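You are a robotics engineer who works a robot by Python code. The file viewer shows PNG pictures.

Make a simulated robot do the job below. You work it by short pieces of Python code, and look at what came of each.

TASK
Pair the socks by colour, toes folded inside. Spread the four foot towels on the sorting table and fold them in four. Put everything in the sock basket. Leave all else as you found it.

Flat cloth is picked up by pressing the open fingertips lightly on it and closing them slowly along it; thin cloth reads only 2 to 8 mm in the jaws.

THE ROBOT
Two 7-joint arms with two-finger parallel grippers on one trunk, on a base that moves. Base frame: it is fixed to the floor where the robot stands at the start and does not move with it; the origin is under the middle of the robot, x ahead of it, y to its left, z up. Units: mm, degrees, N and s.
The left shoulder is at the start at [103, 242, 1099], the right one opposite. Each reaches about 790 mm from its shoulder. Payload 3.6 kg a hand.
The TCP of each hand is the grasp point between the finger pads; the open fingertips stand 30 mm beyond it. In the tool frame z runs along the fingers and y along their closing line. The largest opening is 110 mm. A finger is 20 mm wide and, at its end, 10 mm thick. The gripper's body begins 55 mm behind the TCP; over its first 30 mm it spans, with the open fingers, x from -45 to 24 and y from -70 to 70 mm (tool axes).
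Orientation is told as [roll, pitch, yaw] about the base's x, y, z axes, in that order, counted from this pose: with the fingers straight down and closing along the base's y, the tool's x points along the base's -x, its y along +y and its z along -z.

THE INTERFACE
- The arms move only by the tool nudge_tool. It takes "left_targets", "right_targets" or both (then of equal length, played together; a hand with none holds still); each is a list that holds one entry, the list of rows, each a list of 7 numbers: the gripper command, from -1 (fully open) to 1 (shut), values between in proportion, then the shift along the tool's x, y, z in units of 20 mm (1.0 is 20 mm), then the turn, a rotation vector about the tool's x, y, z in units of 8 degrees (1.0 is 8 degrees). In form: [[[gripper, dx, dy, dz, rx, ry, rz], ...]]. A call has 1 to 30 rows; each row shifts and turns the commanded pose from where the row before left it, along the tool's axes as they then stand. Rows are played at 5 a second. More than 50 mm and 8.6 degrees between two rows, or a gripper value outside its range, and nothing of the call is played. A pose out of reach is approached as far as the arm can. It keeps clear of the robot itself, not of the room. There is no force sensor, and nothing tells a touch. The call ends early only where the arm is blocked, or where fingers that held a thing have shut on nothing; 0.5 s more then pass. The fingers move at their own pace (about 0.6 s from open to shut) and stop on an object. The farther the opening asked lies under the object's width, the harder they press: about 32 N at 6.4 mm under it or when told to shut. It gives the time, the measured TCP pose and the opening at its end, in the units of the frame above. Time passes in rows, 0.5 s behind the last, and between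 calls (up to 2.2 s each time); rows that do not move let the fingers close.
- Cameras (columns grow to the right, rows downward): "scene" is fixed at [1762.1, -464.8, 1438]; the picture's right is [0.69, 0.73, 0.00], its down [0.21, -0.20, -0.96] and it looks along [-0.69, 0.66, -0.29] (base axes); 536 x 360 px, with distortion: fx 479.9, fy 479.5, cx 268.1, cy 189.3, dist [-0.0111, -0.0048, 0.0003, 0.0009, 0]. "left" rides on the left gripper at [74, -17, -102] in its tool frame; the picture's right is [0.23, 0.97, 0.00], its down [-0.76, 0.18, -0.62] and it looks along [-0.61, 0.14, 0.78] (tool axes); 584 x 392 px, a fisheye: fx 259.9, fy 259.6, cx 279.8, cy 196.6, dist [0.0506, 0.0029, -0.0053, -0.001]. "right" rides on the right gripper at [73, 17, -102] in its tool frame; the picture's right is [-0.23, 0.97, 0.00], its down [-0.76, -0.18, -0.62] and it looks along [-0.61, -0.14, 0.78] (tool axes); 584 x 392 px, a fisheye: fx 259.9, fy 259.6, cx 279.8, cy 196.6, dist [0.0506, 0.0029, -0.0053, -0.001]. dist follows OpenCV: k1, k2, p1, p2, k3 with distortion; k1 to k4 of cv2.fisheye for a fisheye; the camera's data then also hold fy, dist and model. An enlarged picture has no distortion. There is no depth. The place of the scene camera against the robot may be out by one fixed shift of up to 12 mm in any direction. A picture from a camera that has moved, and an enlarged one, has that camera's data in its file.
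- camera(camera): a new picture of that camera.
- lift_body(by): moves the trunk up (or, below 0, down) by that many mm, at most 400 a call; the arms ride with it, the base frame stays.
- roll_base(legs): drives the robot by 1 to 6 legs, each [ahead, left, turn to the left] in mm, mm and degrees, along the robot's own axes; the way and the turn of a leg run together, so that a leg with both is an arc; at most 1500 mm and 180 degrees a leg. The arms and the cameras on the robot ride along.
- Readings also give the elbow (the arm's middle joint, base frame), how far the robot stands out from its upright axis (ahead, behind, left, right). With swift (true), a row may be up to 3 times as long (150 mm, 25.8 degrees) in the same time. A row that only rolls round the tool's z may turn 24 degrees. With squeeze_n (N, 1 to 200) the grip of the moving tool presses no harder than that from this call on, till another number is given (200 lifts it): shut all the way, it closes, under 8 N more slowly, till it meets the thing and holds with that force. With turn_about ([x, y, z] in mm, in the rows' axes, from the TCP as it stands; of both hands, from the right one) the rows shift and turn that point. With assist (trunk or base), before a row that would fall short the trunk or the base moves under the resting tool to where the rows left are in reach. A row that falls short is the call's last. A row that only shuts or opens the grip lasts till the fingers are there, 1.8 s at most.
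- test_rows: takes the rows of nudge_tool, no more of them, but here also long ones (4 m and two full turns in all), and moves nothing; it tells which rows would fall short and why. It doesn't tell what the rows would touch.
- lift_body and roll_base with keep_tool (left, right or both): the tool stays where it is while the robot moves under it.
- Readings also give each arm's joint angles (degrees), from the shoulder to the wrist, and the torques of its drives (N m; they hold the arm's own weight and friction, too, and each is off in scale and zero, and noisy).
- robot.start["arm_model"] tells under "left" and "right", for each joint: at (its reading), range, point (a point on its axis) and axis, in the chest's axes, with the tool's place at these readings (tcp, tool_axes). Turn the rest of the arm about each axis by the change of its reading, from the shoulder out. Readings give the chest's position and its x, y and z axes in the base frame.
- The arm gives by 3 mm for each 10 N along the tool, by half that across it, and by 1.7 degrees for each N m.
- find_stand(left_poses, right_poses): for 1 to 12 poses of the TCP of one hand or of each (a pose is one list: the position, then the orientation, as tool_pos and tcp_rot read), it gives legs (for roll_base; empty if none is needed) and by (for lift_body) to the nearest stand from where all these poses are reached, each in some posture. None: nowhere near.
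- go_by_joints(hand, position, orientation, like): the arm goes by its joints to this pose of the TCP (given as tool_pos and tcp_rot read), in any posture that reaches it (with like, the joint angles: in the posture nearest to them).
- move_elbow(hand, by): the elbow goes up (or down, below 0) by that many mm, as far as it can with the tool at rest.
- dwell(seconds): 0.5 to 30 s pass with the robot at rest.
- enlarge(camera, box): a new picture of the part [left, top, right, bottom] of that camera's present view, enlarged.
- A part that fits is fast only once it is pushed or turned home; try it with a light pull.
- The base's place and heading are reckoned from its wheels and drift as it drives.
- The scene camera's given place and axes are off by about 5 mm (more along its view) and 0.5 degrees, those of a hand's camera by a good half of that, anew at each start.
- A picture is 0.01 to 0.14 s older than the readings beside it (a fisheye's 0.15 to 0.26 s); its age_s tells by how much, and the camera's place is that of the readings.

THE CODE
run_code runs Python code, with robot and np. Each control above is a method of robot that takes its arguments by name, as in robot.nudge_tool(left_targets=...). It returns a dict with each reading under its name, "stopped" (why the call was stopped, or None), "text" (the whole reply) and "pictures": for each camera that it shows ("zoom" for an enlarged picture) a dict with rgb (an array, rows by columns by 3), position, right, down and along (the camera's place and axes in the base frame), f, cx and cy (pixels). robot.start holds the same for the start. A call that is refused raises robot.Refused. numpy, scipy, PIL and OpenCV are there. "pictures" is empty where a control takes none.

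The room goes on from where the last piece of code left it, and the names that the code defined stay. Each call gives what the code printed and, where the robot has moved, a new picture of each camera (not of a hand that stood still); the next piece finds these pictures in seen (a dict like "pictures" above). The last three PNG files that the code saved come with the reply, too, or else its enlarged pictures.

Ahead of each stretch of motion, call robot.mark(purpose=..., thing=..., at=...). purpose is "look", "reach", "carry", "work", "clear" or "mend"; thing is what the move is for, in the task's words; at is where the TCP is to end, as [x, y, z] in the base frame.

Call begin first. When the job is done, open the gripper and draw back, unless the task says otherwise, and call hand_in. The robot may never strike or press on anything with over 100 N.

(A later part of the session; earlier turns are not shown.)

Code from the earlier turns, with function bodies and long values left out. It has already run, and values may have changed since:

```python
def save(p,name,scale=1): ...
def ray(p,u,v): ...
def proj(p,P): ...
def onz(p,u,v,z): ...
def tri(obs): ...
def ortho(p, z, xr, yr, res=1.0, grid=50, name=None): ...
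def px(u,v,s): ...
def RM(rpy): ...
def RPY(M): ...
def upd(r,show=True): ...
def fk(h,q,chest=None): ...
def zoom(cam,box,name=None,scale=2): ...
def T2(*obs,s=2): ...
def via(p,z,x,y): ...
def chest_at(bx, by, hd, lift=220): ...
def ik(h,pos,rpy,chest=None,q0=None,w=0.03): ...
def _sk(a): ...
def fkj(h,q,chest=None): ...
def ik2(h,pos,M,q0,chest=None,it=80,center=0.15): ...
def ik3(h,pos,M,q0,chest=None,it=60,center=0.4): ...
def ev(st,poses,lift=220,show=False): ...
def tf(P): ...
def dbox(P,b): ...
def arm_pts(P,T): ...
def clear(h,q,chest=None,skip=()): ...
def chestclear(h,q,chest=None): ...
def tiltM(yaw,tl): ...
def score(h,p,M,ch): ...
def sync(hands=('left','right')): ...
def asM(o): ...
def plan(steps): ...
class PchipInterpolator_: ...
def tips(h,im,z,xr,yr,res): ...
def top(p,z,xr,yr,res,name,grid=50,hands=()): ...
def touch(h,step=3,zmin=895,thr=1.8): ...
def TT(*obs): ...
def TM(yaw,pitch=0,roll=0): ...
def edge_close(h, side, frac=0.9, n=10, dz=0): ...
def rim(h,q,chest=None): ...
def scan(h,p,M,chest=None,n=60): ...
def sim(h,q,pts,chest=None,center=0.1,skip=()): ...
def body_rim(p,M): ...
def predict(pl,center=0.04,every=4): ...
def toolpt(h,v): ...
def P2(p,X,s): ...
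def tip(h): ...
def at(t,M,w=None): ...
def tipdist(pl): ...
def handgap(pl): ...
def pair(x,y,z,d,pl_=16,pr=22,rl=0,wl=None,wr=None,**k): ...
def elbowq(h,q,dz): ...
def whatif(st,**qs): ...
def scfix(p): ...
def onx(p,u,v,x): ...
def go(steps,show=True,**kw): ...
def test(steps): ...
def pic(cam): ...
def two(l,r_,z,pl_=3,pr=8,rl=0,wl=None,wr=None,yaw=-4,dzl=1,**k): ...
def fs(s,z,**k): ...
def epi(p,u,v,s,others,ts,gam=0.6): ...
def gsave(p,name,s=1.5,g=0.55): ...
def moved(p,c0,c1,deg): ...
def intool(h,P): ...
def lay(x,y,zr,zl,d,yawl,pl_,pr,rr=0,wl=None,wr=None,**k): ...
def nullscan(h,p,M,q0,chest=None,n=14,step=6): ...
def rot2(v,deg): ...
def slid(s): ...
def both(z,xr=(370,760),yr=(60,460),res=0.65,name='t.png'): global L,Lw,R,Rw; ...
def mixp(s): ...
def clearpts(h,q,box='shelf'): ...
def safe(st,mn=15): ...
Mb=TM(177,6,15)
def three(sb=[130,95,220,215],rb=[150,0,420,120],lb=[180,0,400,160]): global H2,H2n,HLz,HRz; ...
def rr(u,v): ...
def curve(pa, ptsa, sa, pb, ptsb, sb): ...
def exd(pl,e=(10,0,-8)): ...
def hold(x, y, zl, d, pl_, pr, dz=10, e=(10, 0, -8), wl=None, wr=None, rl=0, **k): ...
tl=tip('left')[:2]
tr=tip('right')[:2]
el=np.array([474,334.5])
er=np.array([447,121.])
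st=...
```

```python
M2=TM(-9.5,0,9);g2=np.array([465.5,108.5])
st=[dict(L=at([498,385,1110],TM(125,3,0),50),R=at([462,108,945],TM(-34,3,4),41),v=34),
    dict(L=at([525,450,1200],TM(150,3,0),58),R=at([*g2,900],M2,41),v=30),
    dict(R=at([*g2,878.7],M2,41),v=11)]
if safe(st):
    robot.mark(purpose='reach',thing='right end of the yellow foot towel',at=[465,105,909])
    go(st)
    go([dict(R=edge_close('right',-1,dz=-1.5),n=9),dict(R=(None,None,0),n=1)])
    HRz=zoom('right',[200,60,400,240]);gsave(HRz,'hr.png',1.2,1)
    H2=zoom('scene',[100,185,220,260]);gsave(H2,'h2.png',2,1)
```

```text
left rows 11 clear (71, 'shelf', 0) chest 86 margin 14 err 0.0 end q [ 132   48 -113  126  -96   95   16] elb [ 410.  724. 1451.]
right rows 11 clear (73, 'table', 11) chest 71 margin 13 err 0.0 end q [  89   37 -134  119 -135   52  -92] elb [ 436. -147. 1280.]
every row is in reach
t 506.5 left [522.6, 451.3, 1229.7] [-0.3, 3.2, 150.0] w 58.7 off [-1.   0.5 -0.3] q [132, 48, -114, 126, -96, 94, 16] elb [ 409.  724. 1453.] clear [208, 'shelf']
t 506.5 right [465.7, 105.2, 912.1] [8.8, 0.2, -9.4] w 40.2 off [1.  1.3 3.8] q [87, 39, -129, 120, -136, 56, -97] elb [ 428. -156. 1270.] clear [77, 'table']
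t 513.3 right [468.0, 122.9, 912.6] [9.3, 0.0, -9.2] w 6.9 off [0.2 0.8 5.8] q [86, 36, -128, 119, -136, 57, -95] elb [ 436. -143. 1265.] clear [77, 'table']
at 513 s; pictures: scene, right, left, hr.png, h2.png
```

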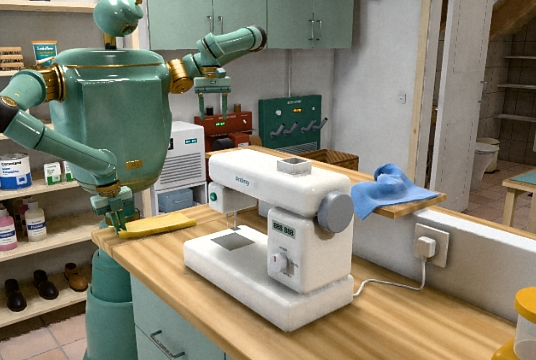

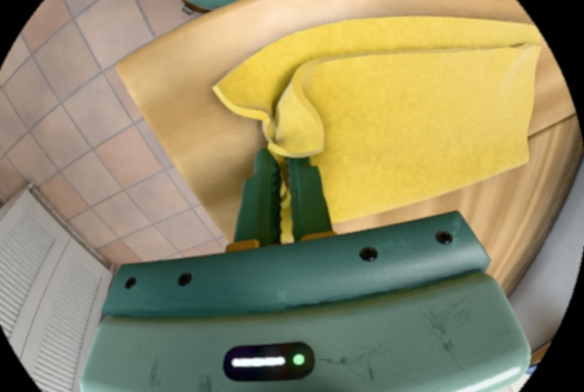

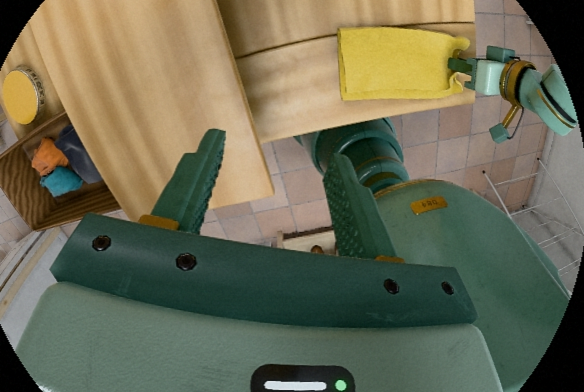

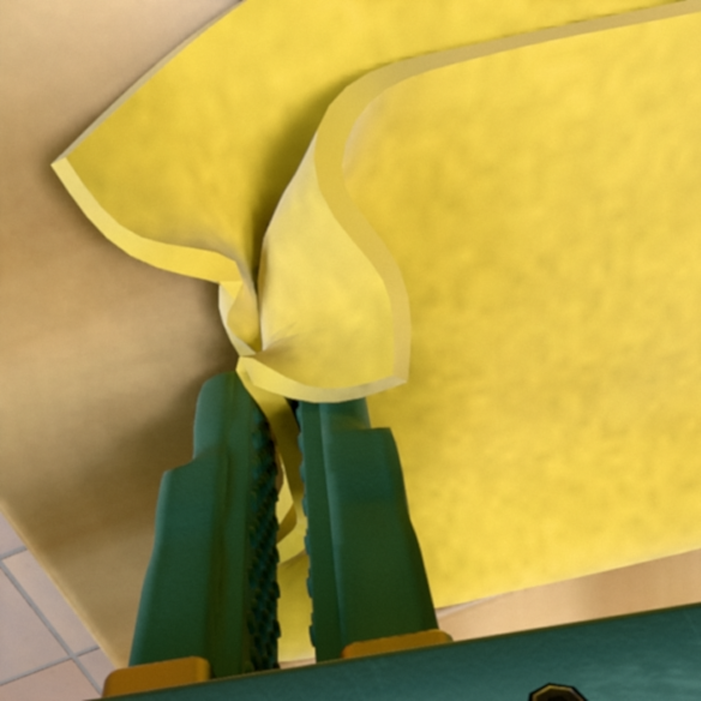

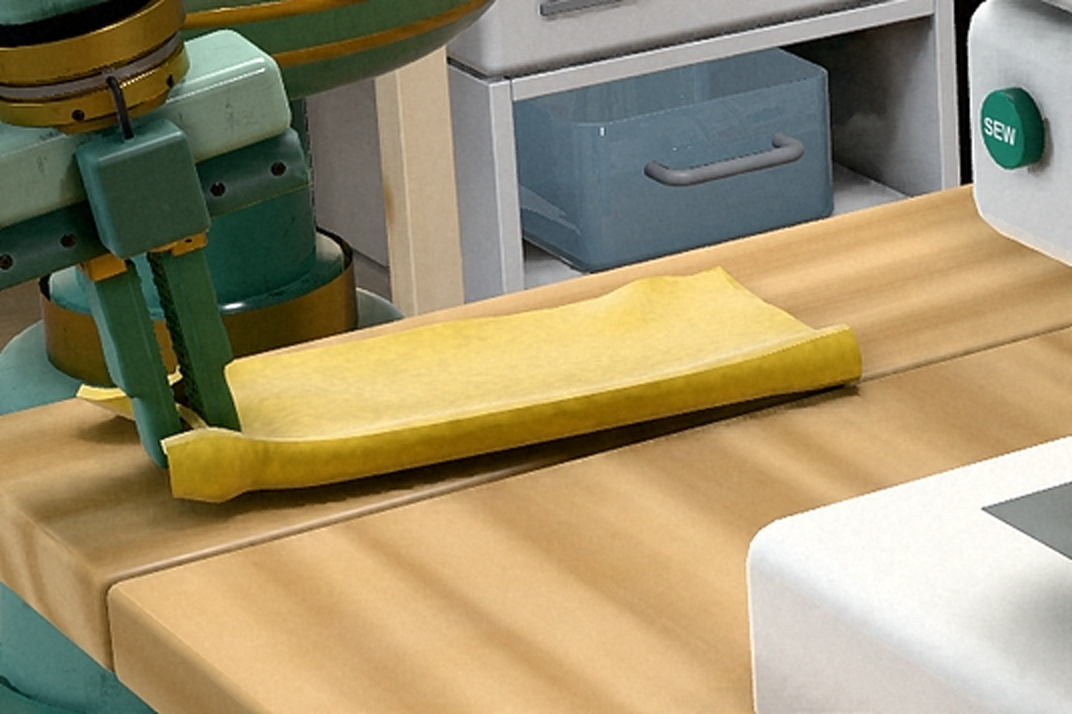

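```python
tr=tip('right');print(tr);dv=np.array([0.166,0.986,0])
st=[dict(R=at(tr+dv*17+[0,0,45],TM(-9.5,0,5)),v=18),dict(R=at(tr+dv*86+[0,0,91],TM(-9.5,0,2)),v=22)]
if safe(st):
    robot.mark(purpose='work',thing='yellow foot towel',at=[500,315,928])
    go(st)
    H2=zoom('scene',[100,175,220,250]);gsave(H2,'h2.png',2,1)
    HRz=zoom('right',[170,0,470,260]);gsave(HRz,'hr.png',1.3,1)
    HLz=zoom('left',[320,0,470,130]);gsave(HLz,'hl.png',1.3,1)
```

```text
[468.54512833 126.69696935 877.2       ]
right rows 7 clear (71, 'table', 0) chest 51 margin 20 err 0.0 end q [  95   19 -118  117 -123   75  -94] elb [ 484.  -57. 1314.]
every row is in reach
t 515.2 right [483.4, 212.1, 1000.9] [2.0, 0.2, -9.4] w 4.6 off [0.8 1.6 2.7] q [96, 18, -118, 117, -121, 74, -94] elb [ 485.  -54. 1319.] clear [171, 'table']
at 515 s; pictures: scene, right, h2.png, hr.png, hl.png
```

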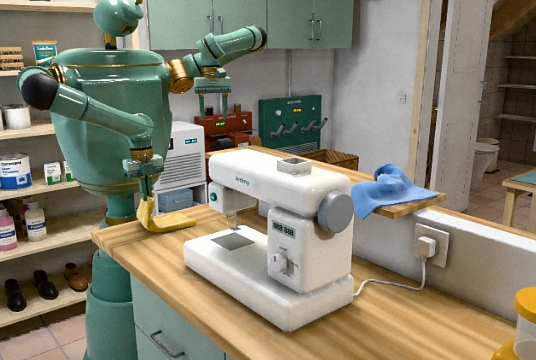

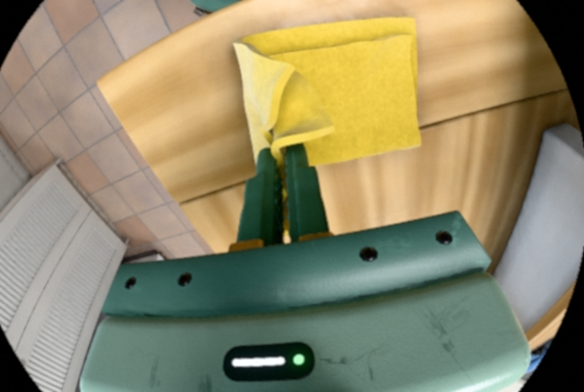

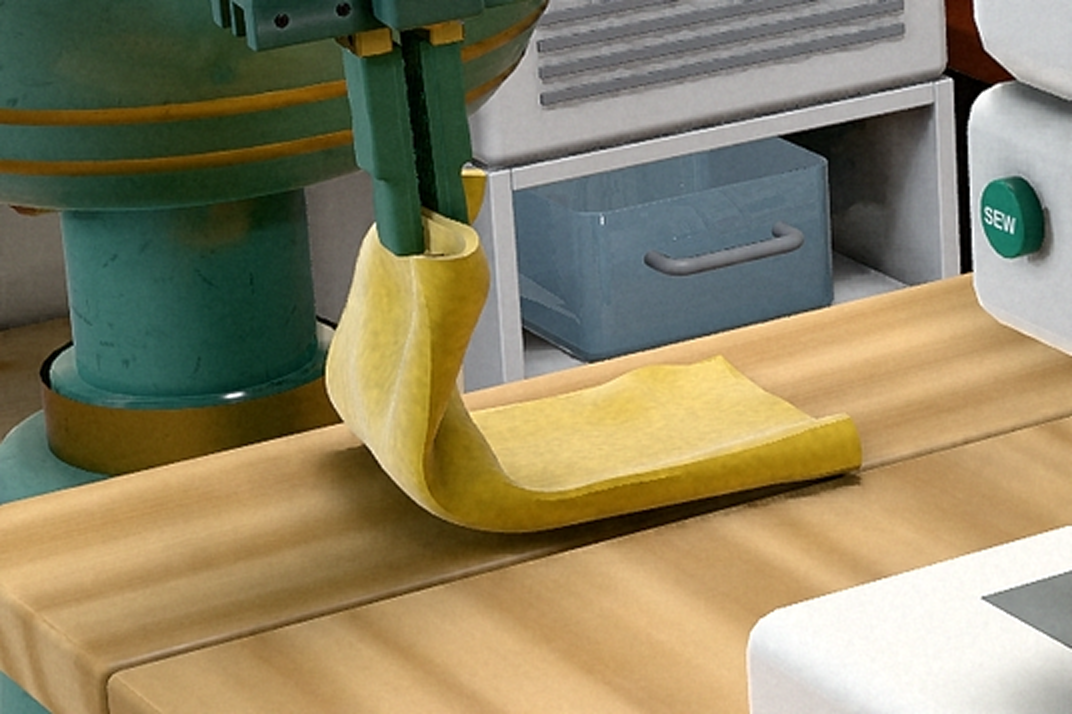

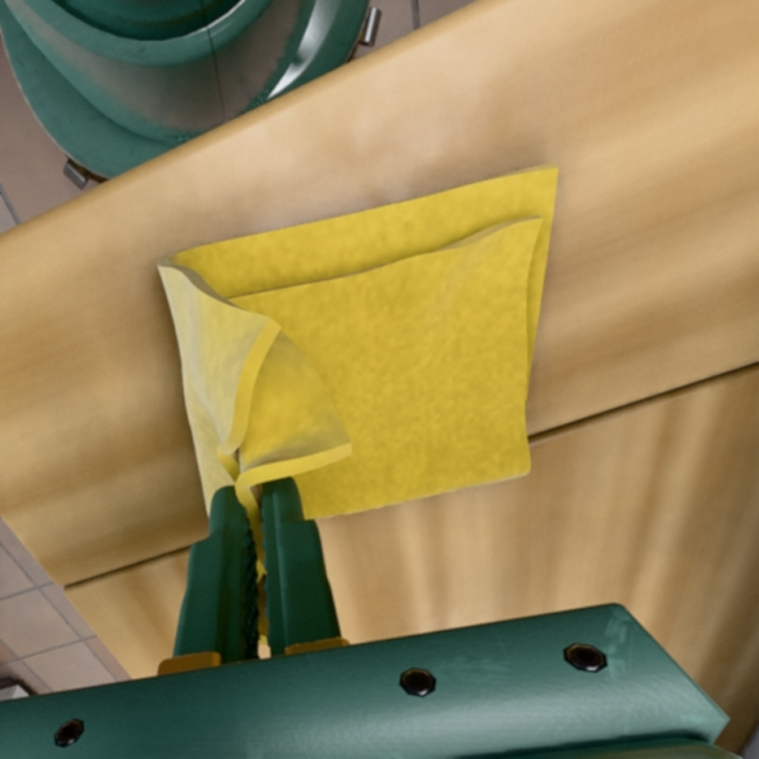

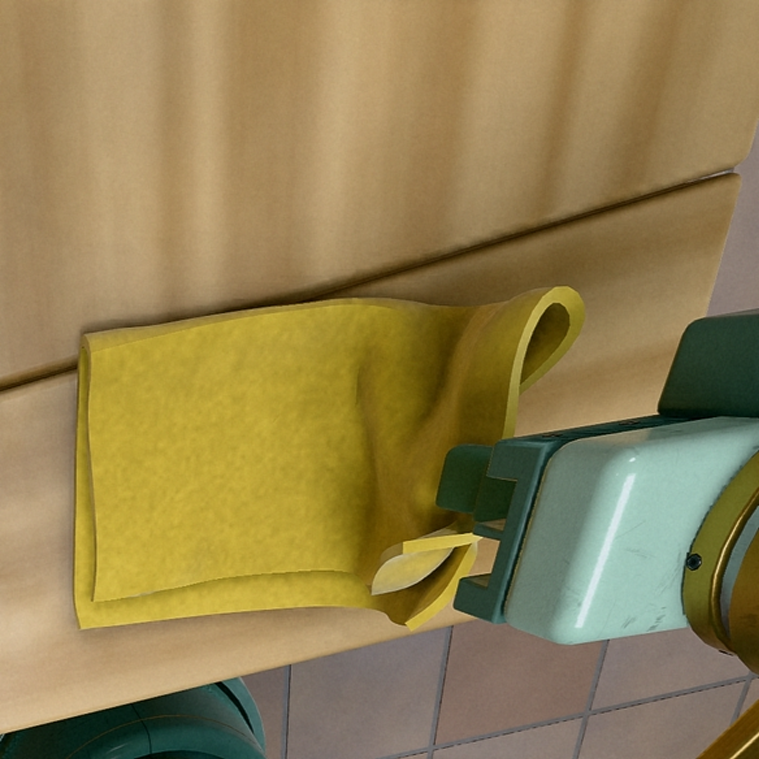

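```python
c1,c2=[onz(HRz,*px(u-9,v-8,1.3),z) for u,v,z in [(557,167,881),(530,470,892)]];print(c1.round(),c2.round())
print([onz(HLz,*px(u,v,1.3),z).round() for u,v,z in [(80,628,881),(82,337,892)]])
mid=(c1+c2)/2;e=mid-dv*22;e[2]=902;print(e)
st=[dict(R=at(e-dv*34+[0,0,43],TM(-9.5,0,2)),v=22),dict(R=at(e,TM(-9.5,0,4)),v=16)]
if safe(st):
    go(st)
    H2=zoom('scene',[100,175,220,250]);gsave(H2,'h2.png',2,1)
    HRz=zoom('right',[130,20,430,260]);gsave(HRz,'hr.png',1.3,1)
    HLz=zoom('left',[320,0,470,130]);gsave(HLz,'hl.png',1.3,1)
```

```text
[443. 350. 881.] [557. 330. 892.]
[array([448., 355., 881.]), array([573., 338., 892.])]
[496.27657702 318.65338946 902.        ]
right rows 8 clear (94, 'shelf', 8) chest 49 margin 23 err 0.0 end q [  84    0 -117   94 -124   71  -94] elb [ 492.   45. 1252.]
every row is in reach
t 517.2 right [496.4, 318.3, 934.2] [3.8, 0.1, -9.2] w 4.6 off [0.5 1.7 2.3] q [85, -1, -118, 94, -122, 70, -94] elb [ 493.   49. 1258.] clear [92, 'shelf']
at 517 s; pictures: scene, right, h2.png, hr.png, hl.png
```

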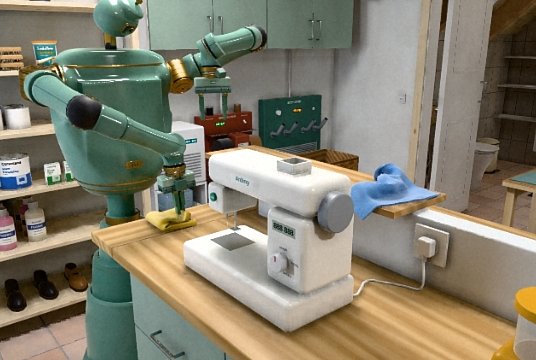

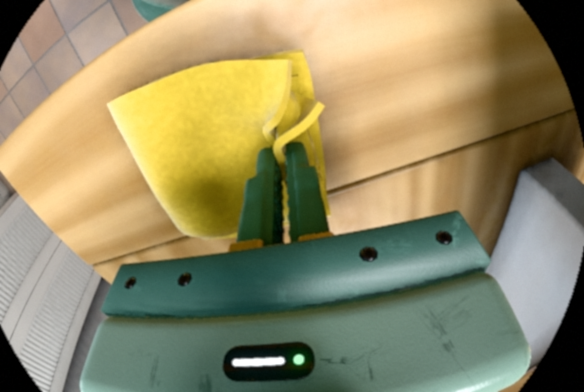

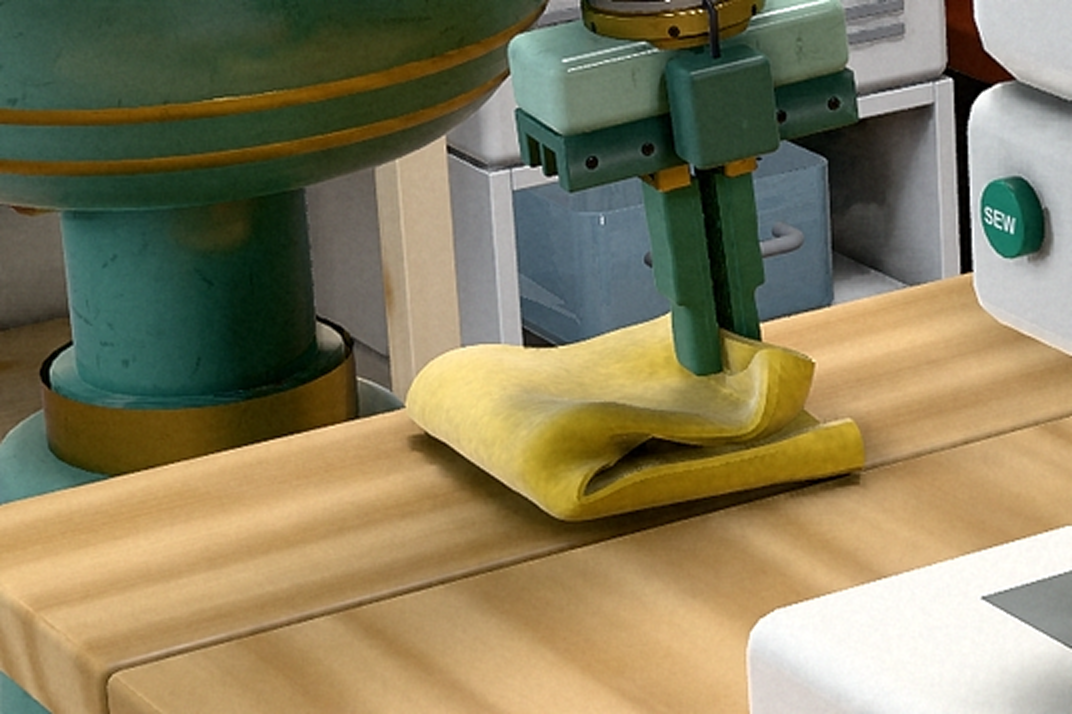

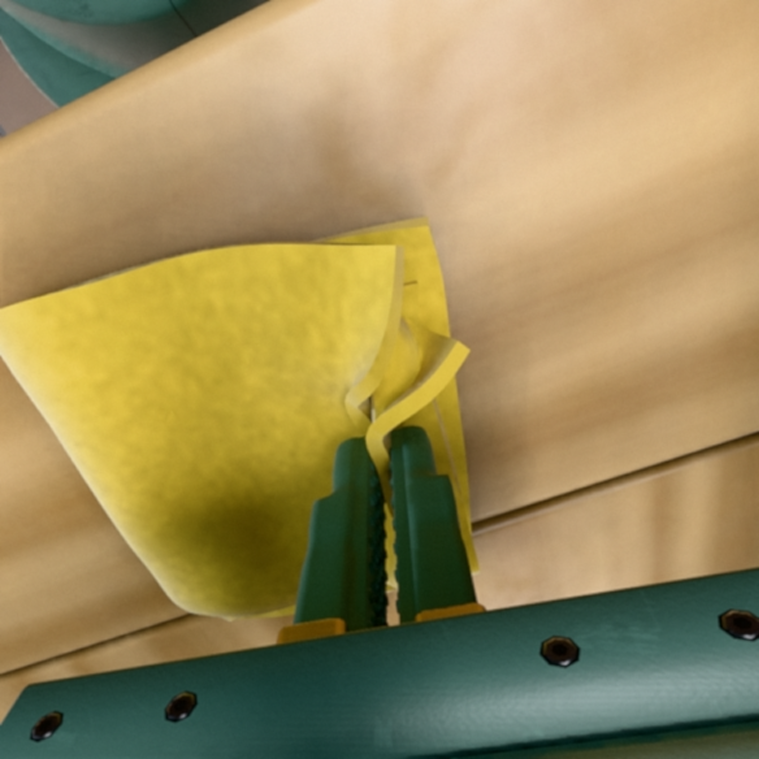

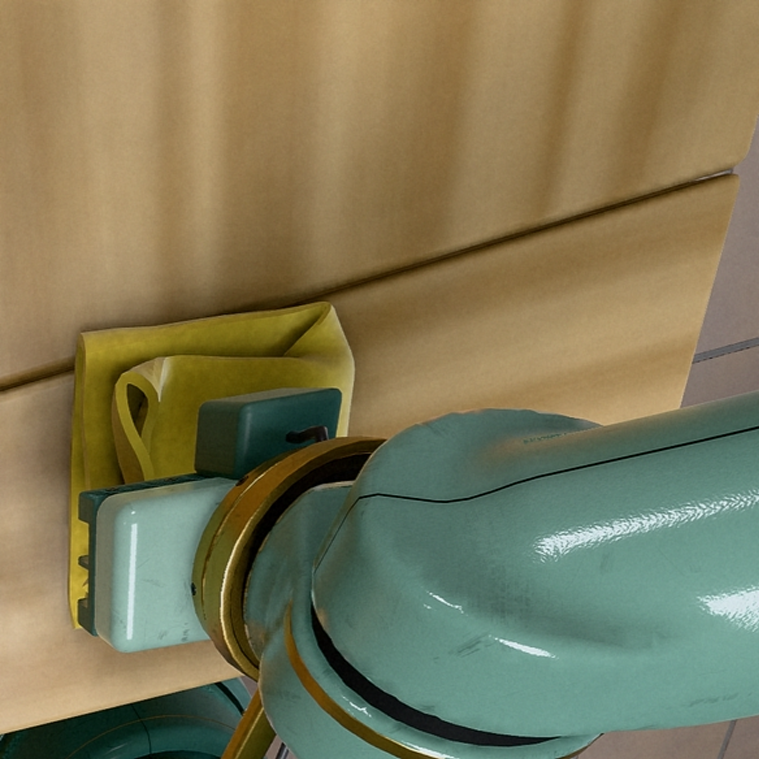

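```python
print('R cam',[onz(HRz,*px(u-9,v-8,1.3),z).round() for u,v,z in [(428,222,881),(478,570,890),(0,315,895),(180,605,900),(400,248,912)]])
print('L cam',[onz(HLz,*px(u,v,1.3),z).round() for u,v,z in [(78,335,892),(72,625,881),(330,303,890),(353,370,900),(115,385,920)]])
```

```text
R cam [array([446., 354., 881.]), array([562., 332., 890.]), array([421., 245., 895.]), array([521., 227., 900.]), array([444., 344., 912.])]
L cam [array([574., 340., 892.]), array([451., 359., 881.]), array([554., 234., 890.]), array([527., 228., 900.]), array([554., 333., 920.])]
at 517 s; pictures: none, as the robot has not moved
```

```python
e2=np.array([502,317,898.]);Mq=TM(-9.5,0,4)
st=[dict(R=at(e2,Mq),n=2),dict(R=at(e2+dv*21+[0,0,2],Mq,46),n=4),
    dict(R=at(e2+dv*22+[0,0,32],TM(-9.5,0,6)),v=14),dict(R=at([500,285,965],TM(-12,0,6)),v=28),dict(R=at([500,120,1060],TM(-30,3,0),44),v=38)]
if safe(st):
    go(st[:2],show=False)
    robot.mark(purpose='clear',thing='yellow foot towel',at=[500,120,1090])
    go(st[2:])
    H2=zoom('scene',[120,185,220,250]);gsave(H2,'h2.png',2,1)
    HLz=zoom('left',[310,0,460,130])
    top(HLz,893,(400,620),(190,410),0.3,'t.png',grid=20)
```

```text
right rows 17 clear (74, 'shelf', 8) chest 60 margin 20 err 0.0 end q [ 107   39 -113  124 -110   84  -96] elb [ 431. -150. 1367.]
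every row is in reach
t 521.5 right [502.2, 120.4, 1092.0] [0.0, 3.4, -30.1] w 45.8 off [0.8 1.2 2. ] q [108, 38, -114, 123, -108, 83, -96] elb [ 432. -148. 1375.] clear [232, 'head']
at 521 s; pictures: scene, right, h2.png, t.png
```

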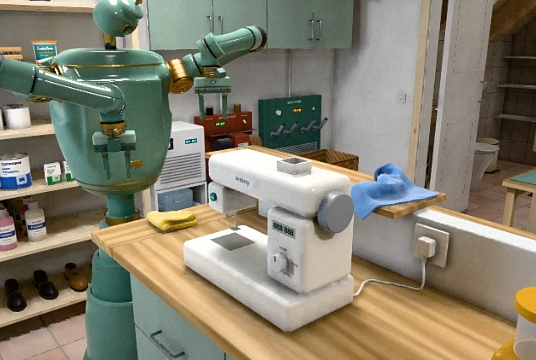

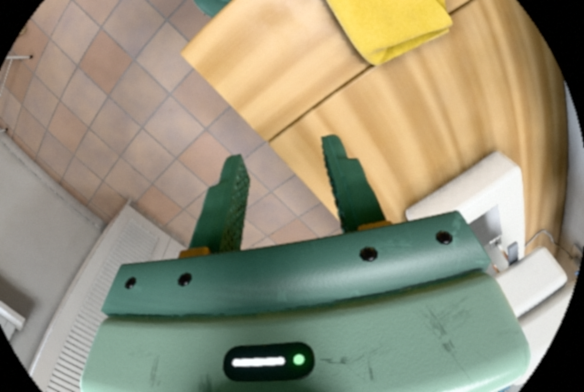

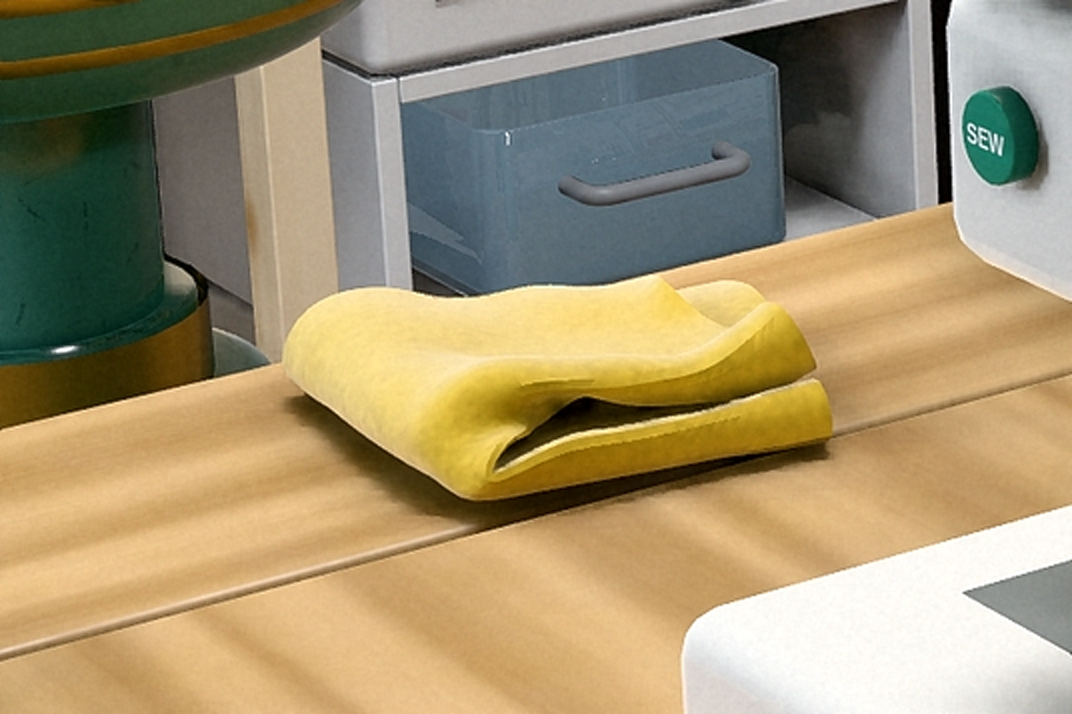

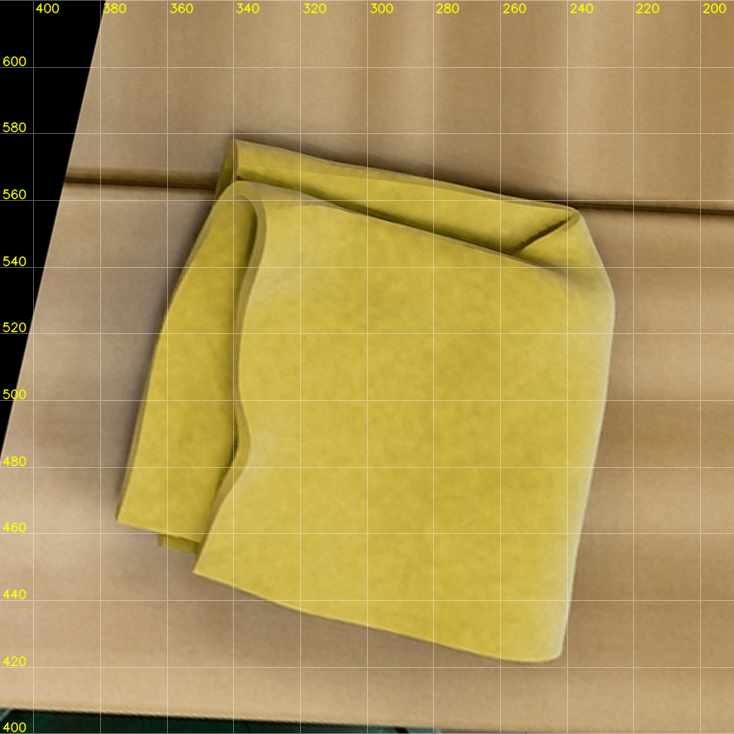

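```python
gy=np.array([505,339.]);d2=np.array([0.174,0.985])
st=[dict(L=at([512,362,1080],TM(163,2,4),60),v=32),dict(L=at([*gy,930],TM(170,0,9),62),v=30)]
st2=[dict(L=at([*gy,883],TM(170,0,10),62),v=13)]
if safe(st+st2,18):
    robot.mark(purpose='reach',thing='folded yellow foot towel',at=[506,345,914])
    go(st)
    HLz=zoom('left',[160,0,440,240])
    top(HLz,888,(410,600),(220,410),0.25,'t.png',grid=20,hands=('left',))
```

```text
left rows 15 clear (28, 'shelf', 15) chest 118 margin 17 err 0.0 end q [  83   27 -121  109 -127   59   67] elb [ 502.  623. 1252.]
every row is in reach
t 524.1 left [507.2, 345.2, 958.4] [8.4, 0.3, 169.7] w 61.6 off [ 1.4  1.6 -1.2] q [90, 27, -121, 114, -124, 63, 68] elb [ 507.  624. 1290.] clear [43, 'shelf']
at 524 s; pictures: scene, left, t.png
```

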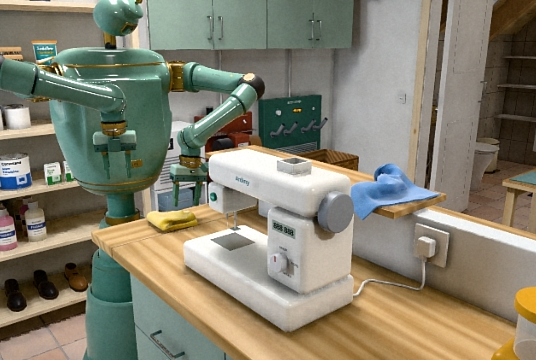

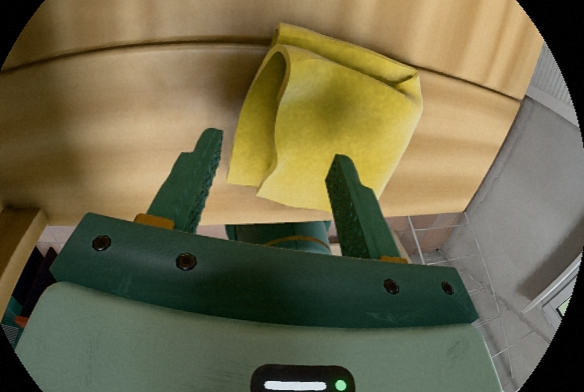

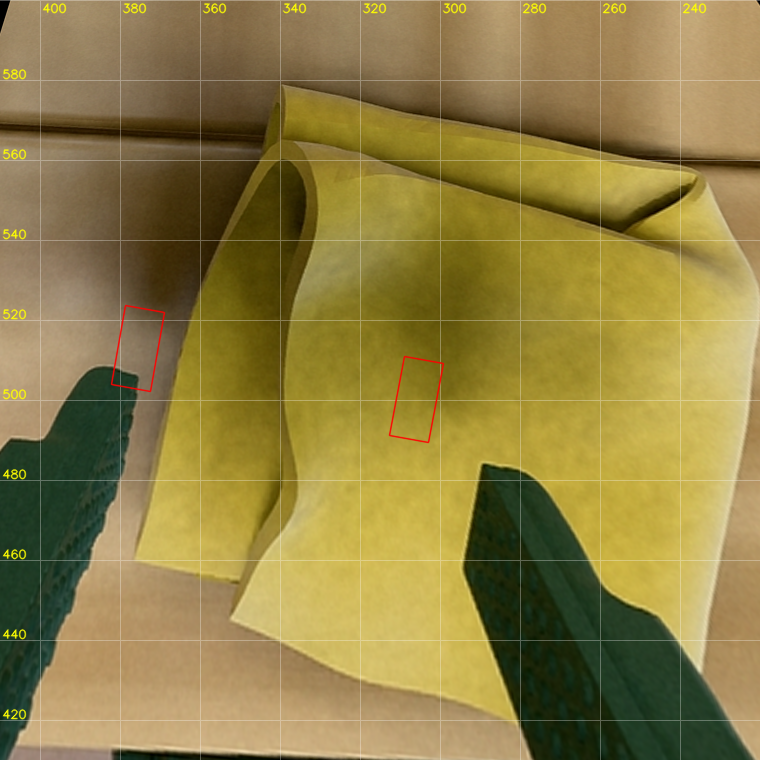

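```python
go([dict(L=at([*(gy+[0,1]),883.5],TM(170,0,10),62),v=13)])
g3=gy+[0,1]-d2*24
go([dict(L=at([*g3,884],TM(170,0,14),0),n=10),dict(L=(None,None,0),n=1)])
robot.mark(purpose='carry',thing='folded yellow foot towel',at=[526,862,975])
go([dict(L=at([*(g3-d2*18),925],TM(171,0,14)),v=14)])
HLz=zoom('left',[160,0,440,240]);gsave(HLz,'hl.png',1.5,1)
H2=zoom('scene',[120,175,220,250]);gsave(H2,'h2.png',2,1)
```

```text
t 525.2 left [507.2, 346.8, 915.1] [9.9, 0.5, 169.7] w 61.6 off [1.3 1.7 2.1] q [84, 27, -122, 109, -127, 58, 68] elb [ 502.  623. 1257.] clear [31, 'shelf']
t 527.9 left [504.7, 325.0, 918.5] [13.8, 0.7, 170.0] w 11.0 off [2.6 1.5 5.4] q [83, 26, -121, 109, -126, 55, 69] elb [ 503.  618. 1253.] clear [33, 'shelf']
t 529.0 left [499.7, 307.8, 953.8] [13.8, 0.2, 171.0] w 9.9 off [ 0.9  2.  -0.3] q [86, 25, -118, 112, -125, 60, 72] elb [ 509.  611. 1270.] clear [68, 'shelf']
at 529 s; pictures: scene, left, hl.png, h2.png
```

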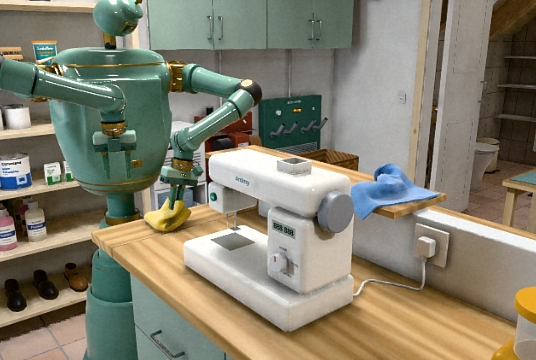

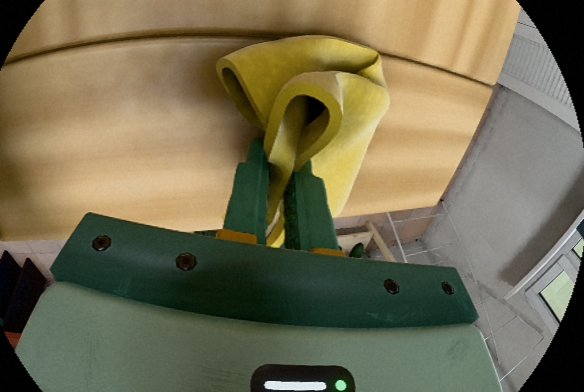

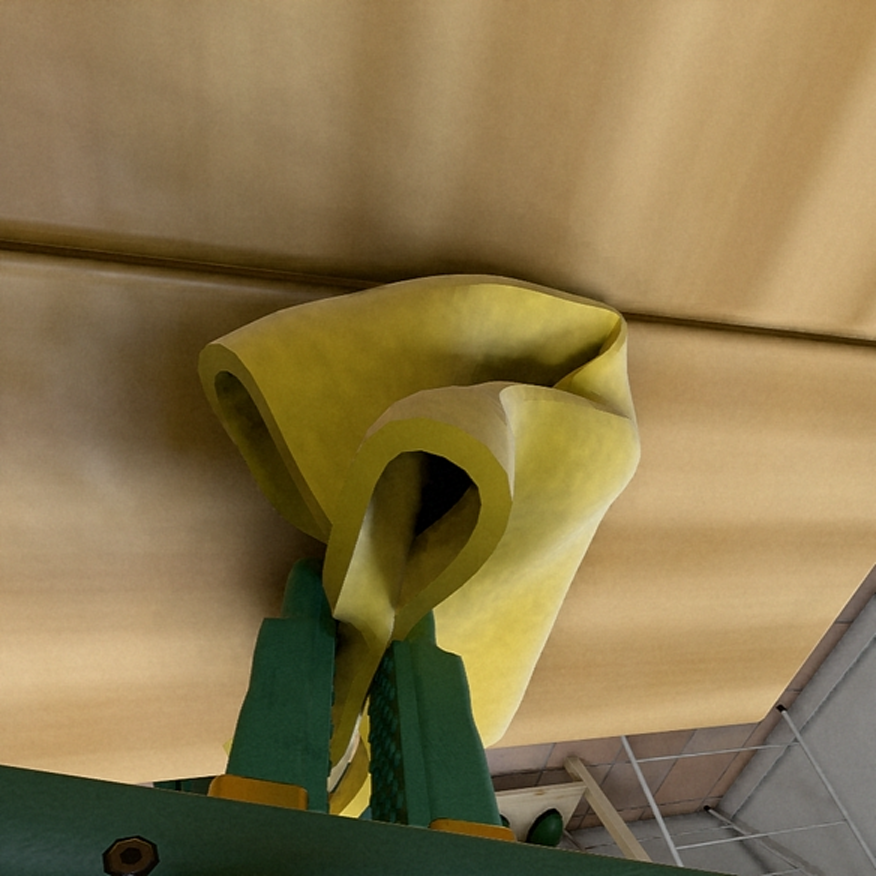

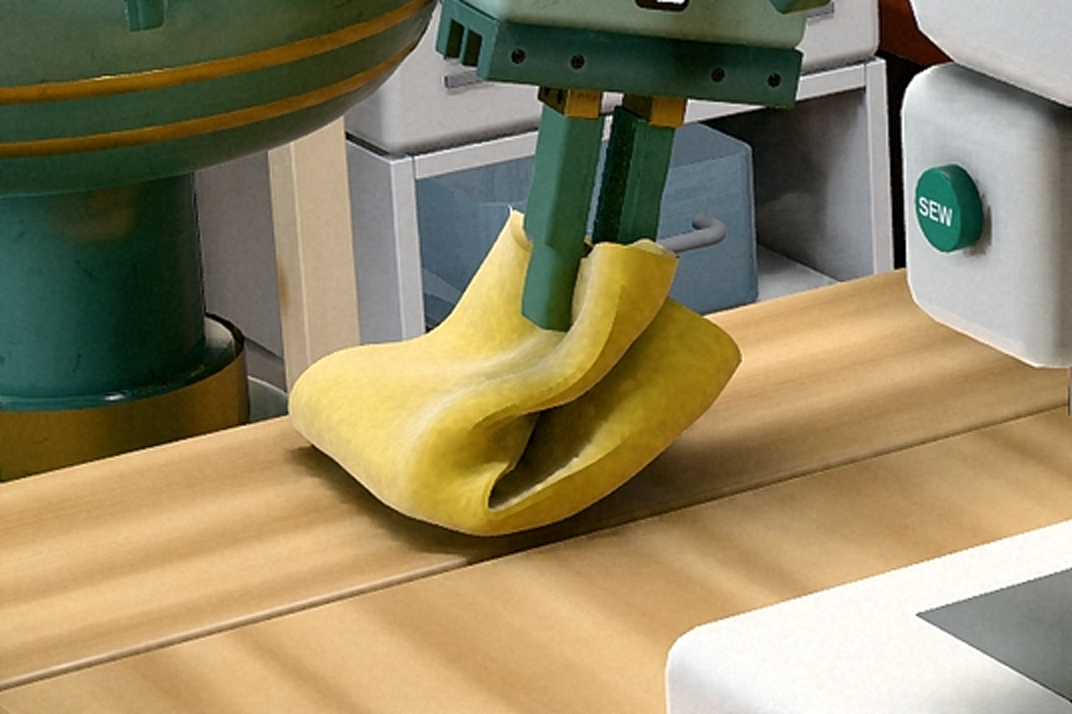

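```python
st=[dict(L=at([502,290,1030],TM(174,2,14)),v=26),dict(L=at([508,325,1150],Mb),v=32),dict(L=at([515,470,1208],Mb),v=34),dict(L=at([526,740,1205],Mb),v=36),dict(L=at([528,800,1135],Mb),v=28),dict(L=at([529,798,1060],Mb),v=22)]
if safe(st):
    go(st)
    HLz=zoom('left',[120,0,480,260]);gsave(HLz,'hl.png',1.5,0.8)
```

```text
left rows 30 clear (69, 'shelf', 0) chest 107 margin 12 err 0.0 end q [ 121   98 -123   94 -108   96  -34] elb [ 222.  832. 1297.]
every row is in reach
t 535.4 left [526.6, 807.3, 1089.6] [14.9, 6.3, 176.8] w 9.9 off [0.2 1.4 0.8] q [125, 98, -125, 94, -109, 97, -35] elb [ 221.  832. 1293.] clear [105, 'shelf']
at 535 s; pictures: scene, left, hl.png
```

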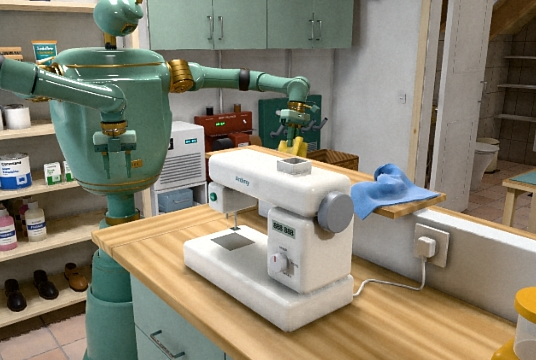

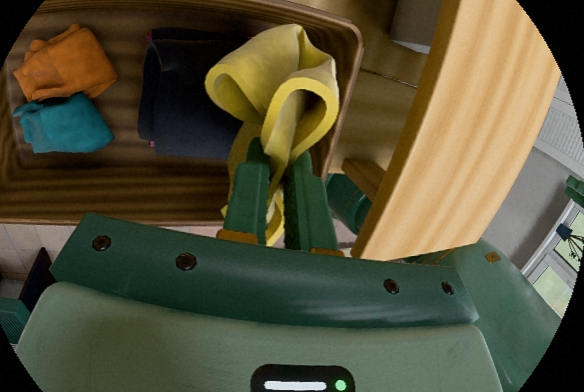

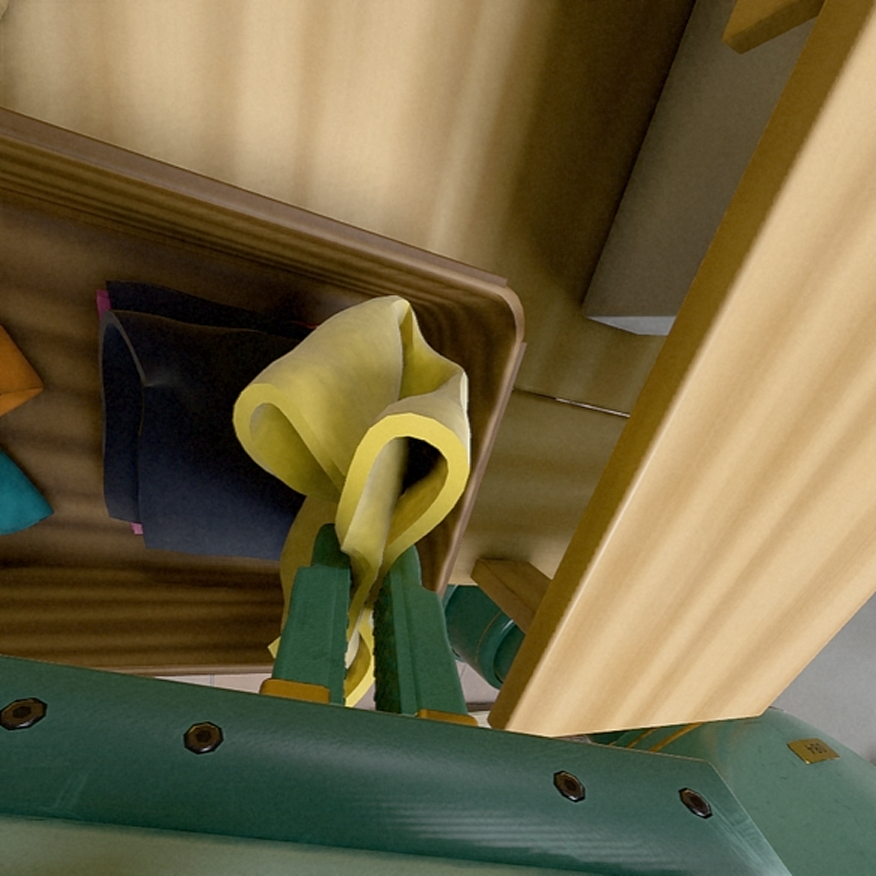

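```python
print(onz(HLz,*px(400,298,1.5),1000).round(),onz(HLz,*px(468,390,1.5),995).round())
st=[dict(L=at([525,795,1014],Mb),v=18),dict(L=at([525,813,992],Mb),v=14),dict(L=at([527,853,946],Mb),v=16),dict(L=at([528,859,936],Mb),v=8)]
if safe(st):
    go(st)
    HLz=zoom('left',[120,0,480,260]);gsave(HLz,'hl.png',1.5,0.8)
    top(HLz,940,(430,640),(720,940),0.3,'t.png',grid=20,hands=('left',))
```

```text
[ 607.  782. 1000.] [581. 742. 995.]
left rows 12 clear (67, 'shelf', 4) chest 240 margin 6 err 0.0 end q [ 105   84 -140   70  -72   65  -49] elb [ 286.  824. 1307.]
every row is in reach
t 538.1 left [527.2, 868.6, 967.7] [15.1, 6.4, 176.9] w 9.9 off [1.8 1.7 2.9] q [100, 85, -133, 70, -74, 67, -49] elb [ 282.  825. 1304.] clear [114, 'shelf']
at 538 s; pictures: scene, left, hl.png, t.png
```

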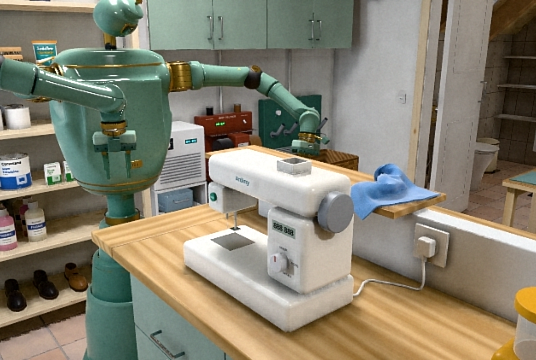

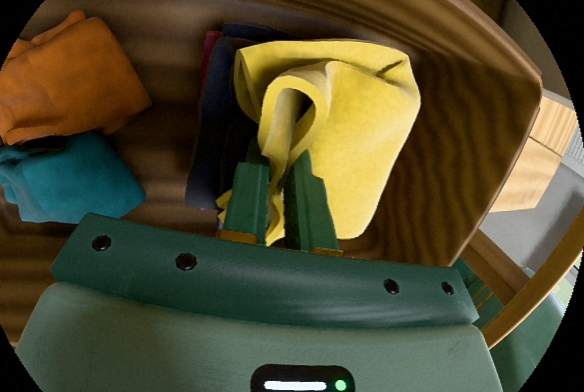

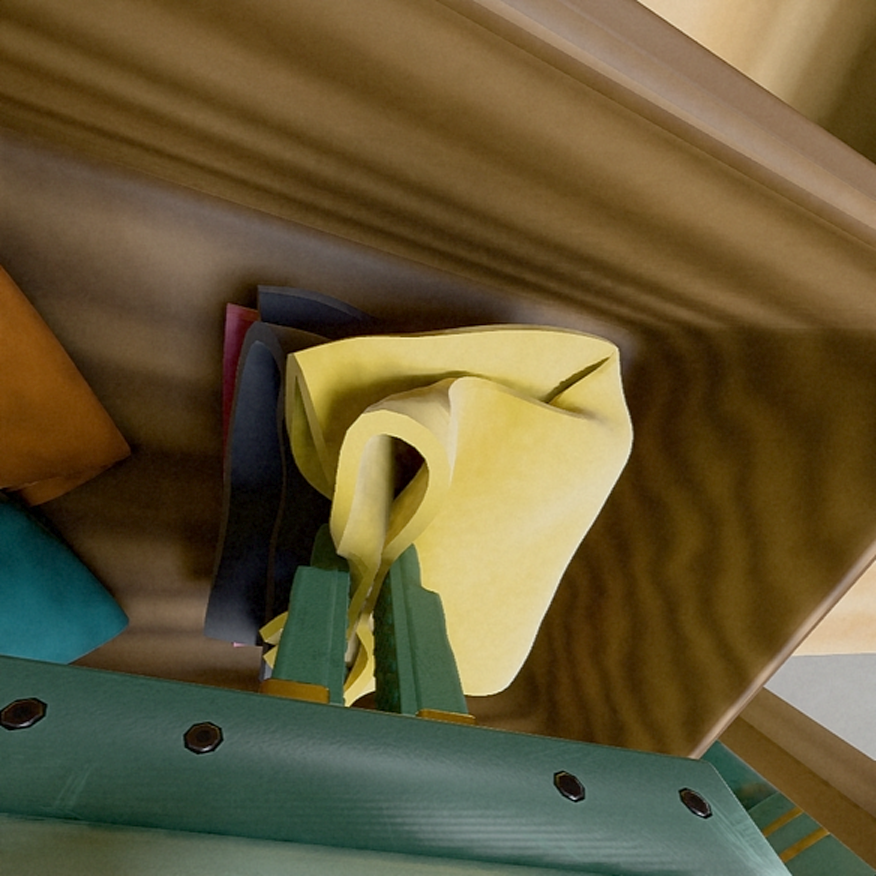

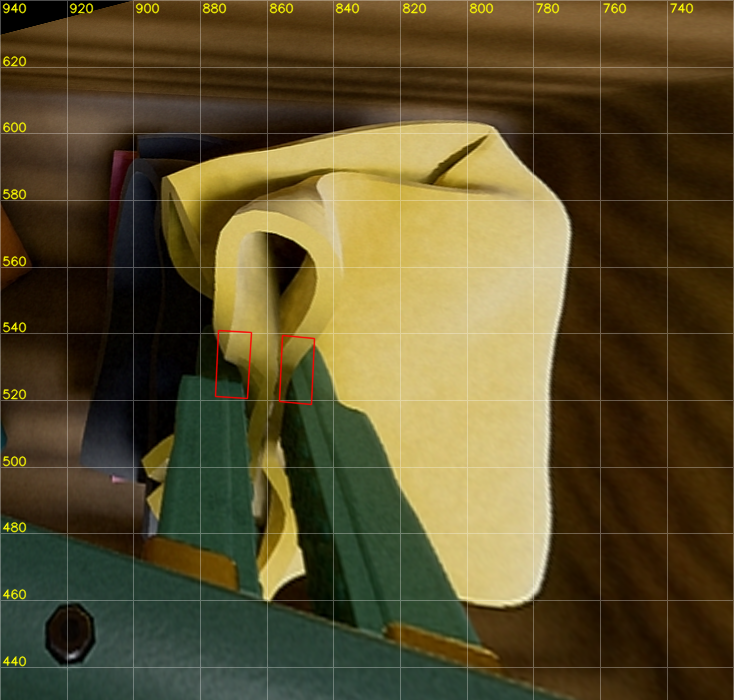

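```python
st=[dict(L=at([528,862,935],Mb),n=1),dict(L=at([529,887,937],TM(177,6,8),64),n=5),dict(L=at([531,902,968],TM(177,6,6)),v=12),dict(L=at([530,885,1025],TM(177,4,4)),v=24),dict(L=at([532,850,1150],TM(172,2,0),50),v=32)]
if safe(st):
    go(st[:2],show=False)
    robot.mark(purpose='clear',thing='folded yellow foot towel',at=[532,850,1180])
    go(st[2:])
    HLz=zoom('left',[200,0,380,140]);gsave(HLz,'hl.png',1.5,0.9)
    top(HLz,945,(430,640),(720,940),0.3,'t.png',grid=20)
```

```text
left rows 17 clear (112, 'shelf', 0) chest 241 margin 14 err 0.0 end q [ 115   94 -101   92 -133  123  -49] elb [ 241.  832. 1315.]
every row is in reach
t 543.3 left [531.0, 851.1, 1181.6] [-0.4, 2.4, 172.0] w 49.5 off [0.  1.  1.6] q [112, 94, -98, 93, -133, 122, -48] elb [ 239.  832. 1316.] clear [187, 'shelf']
at 543 s; pictures: scene, left, hl.png, t.png
```

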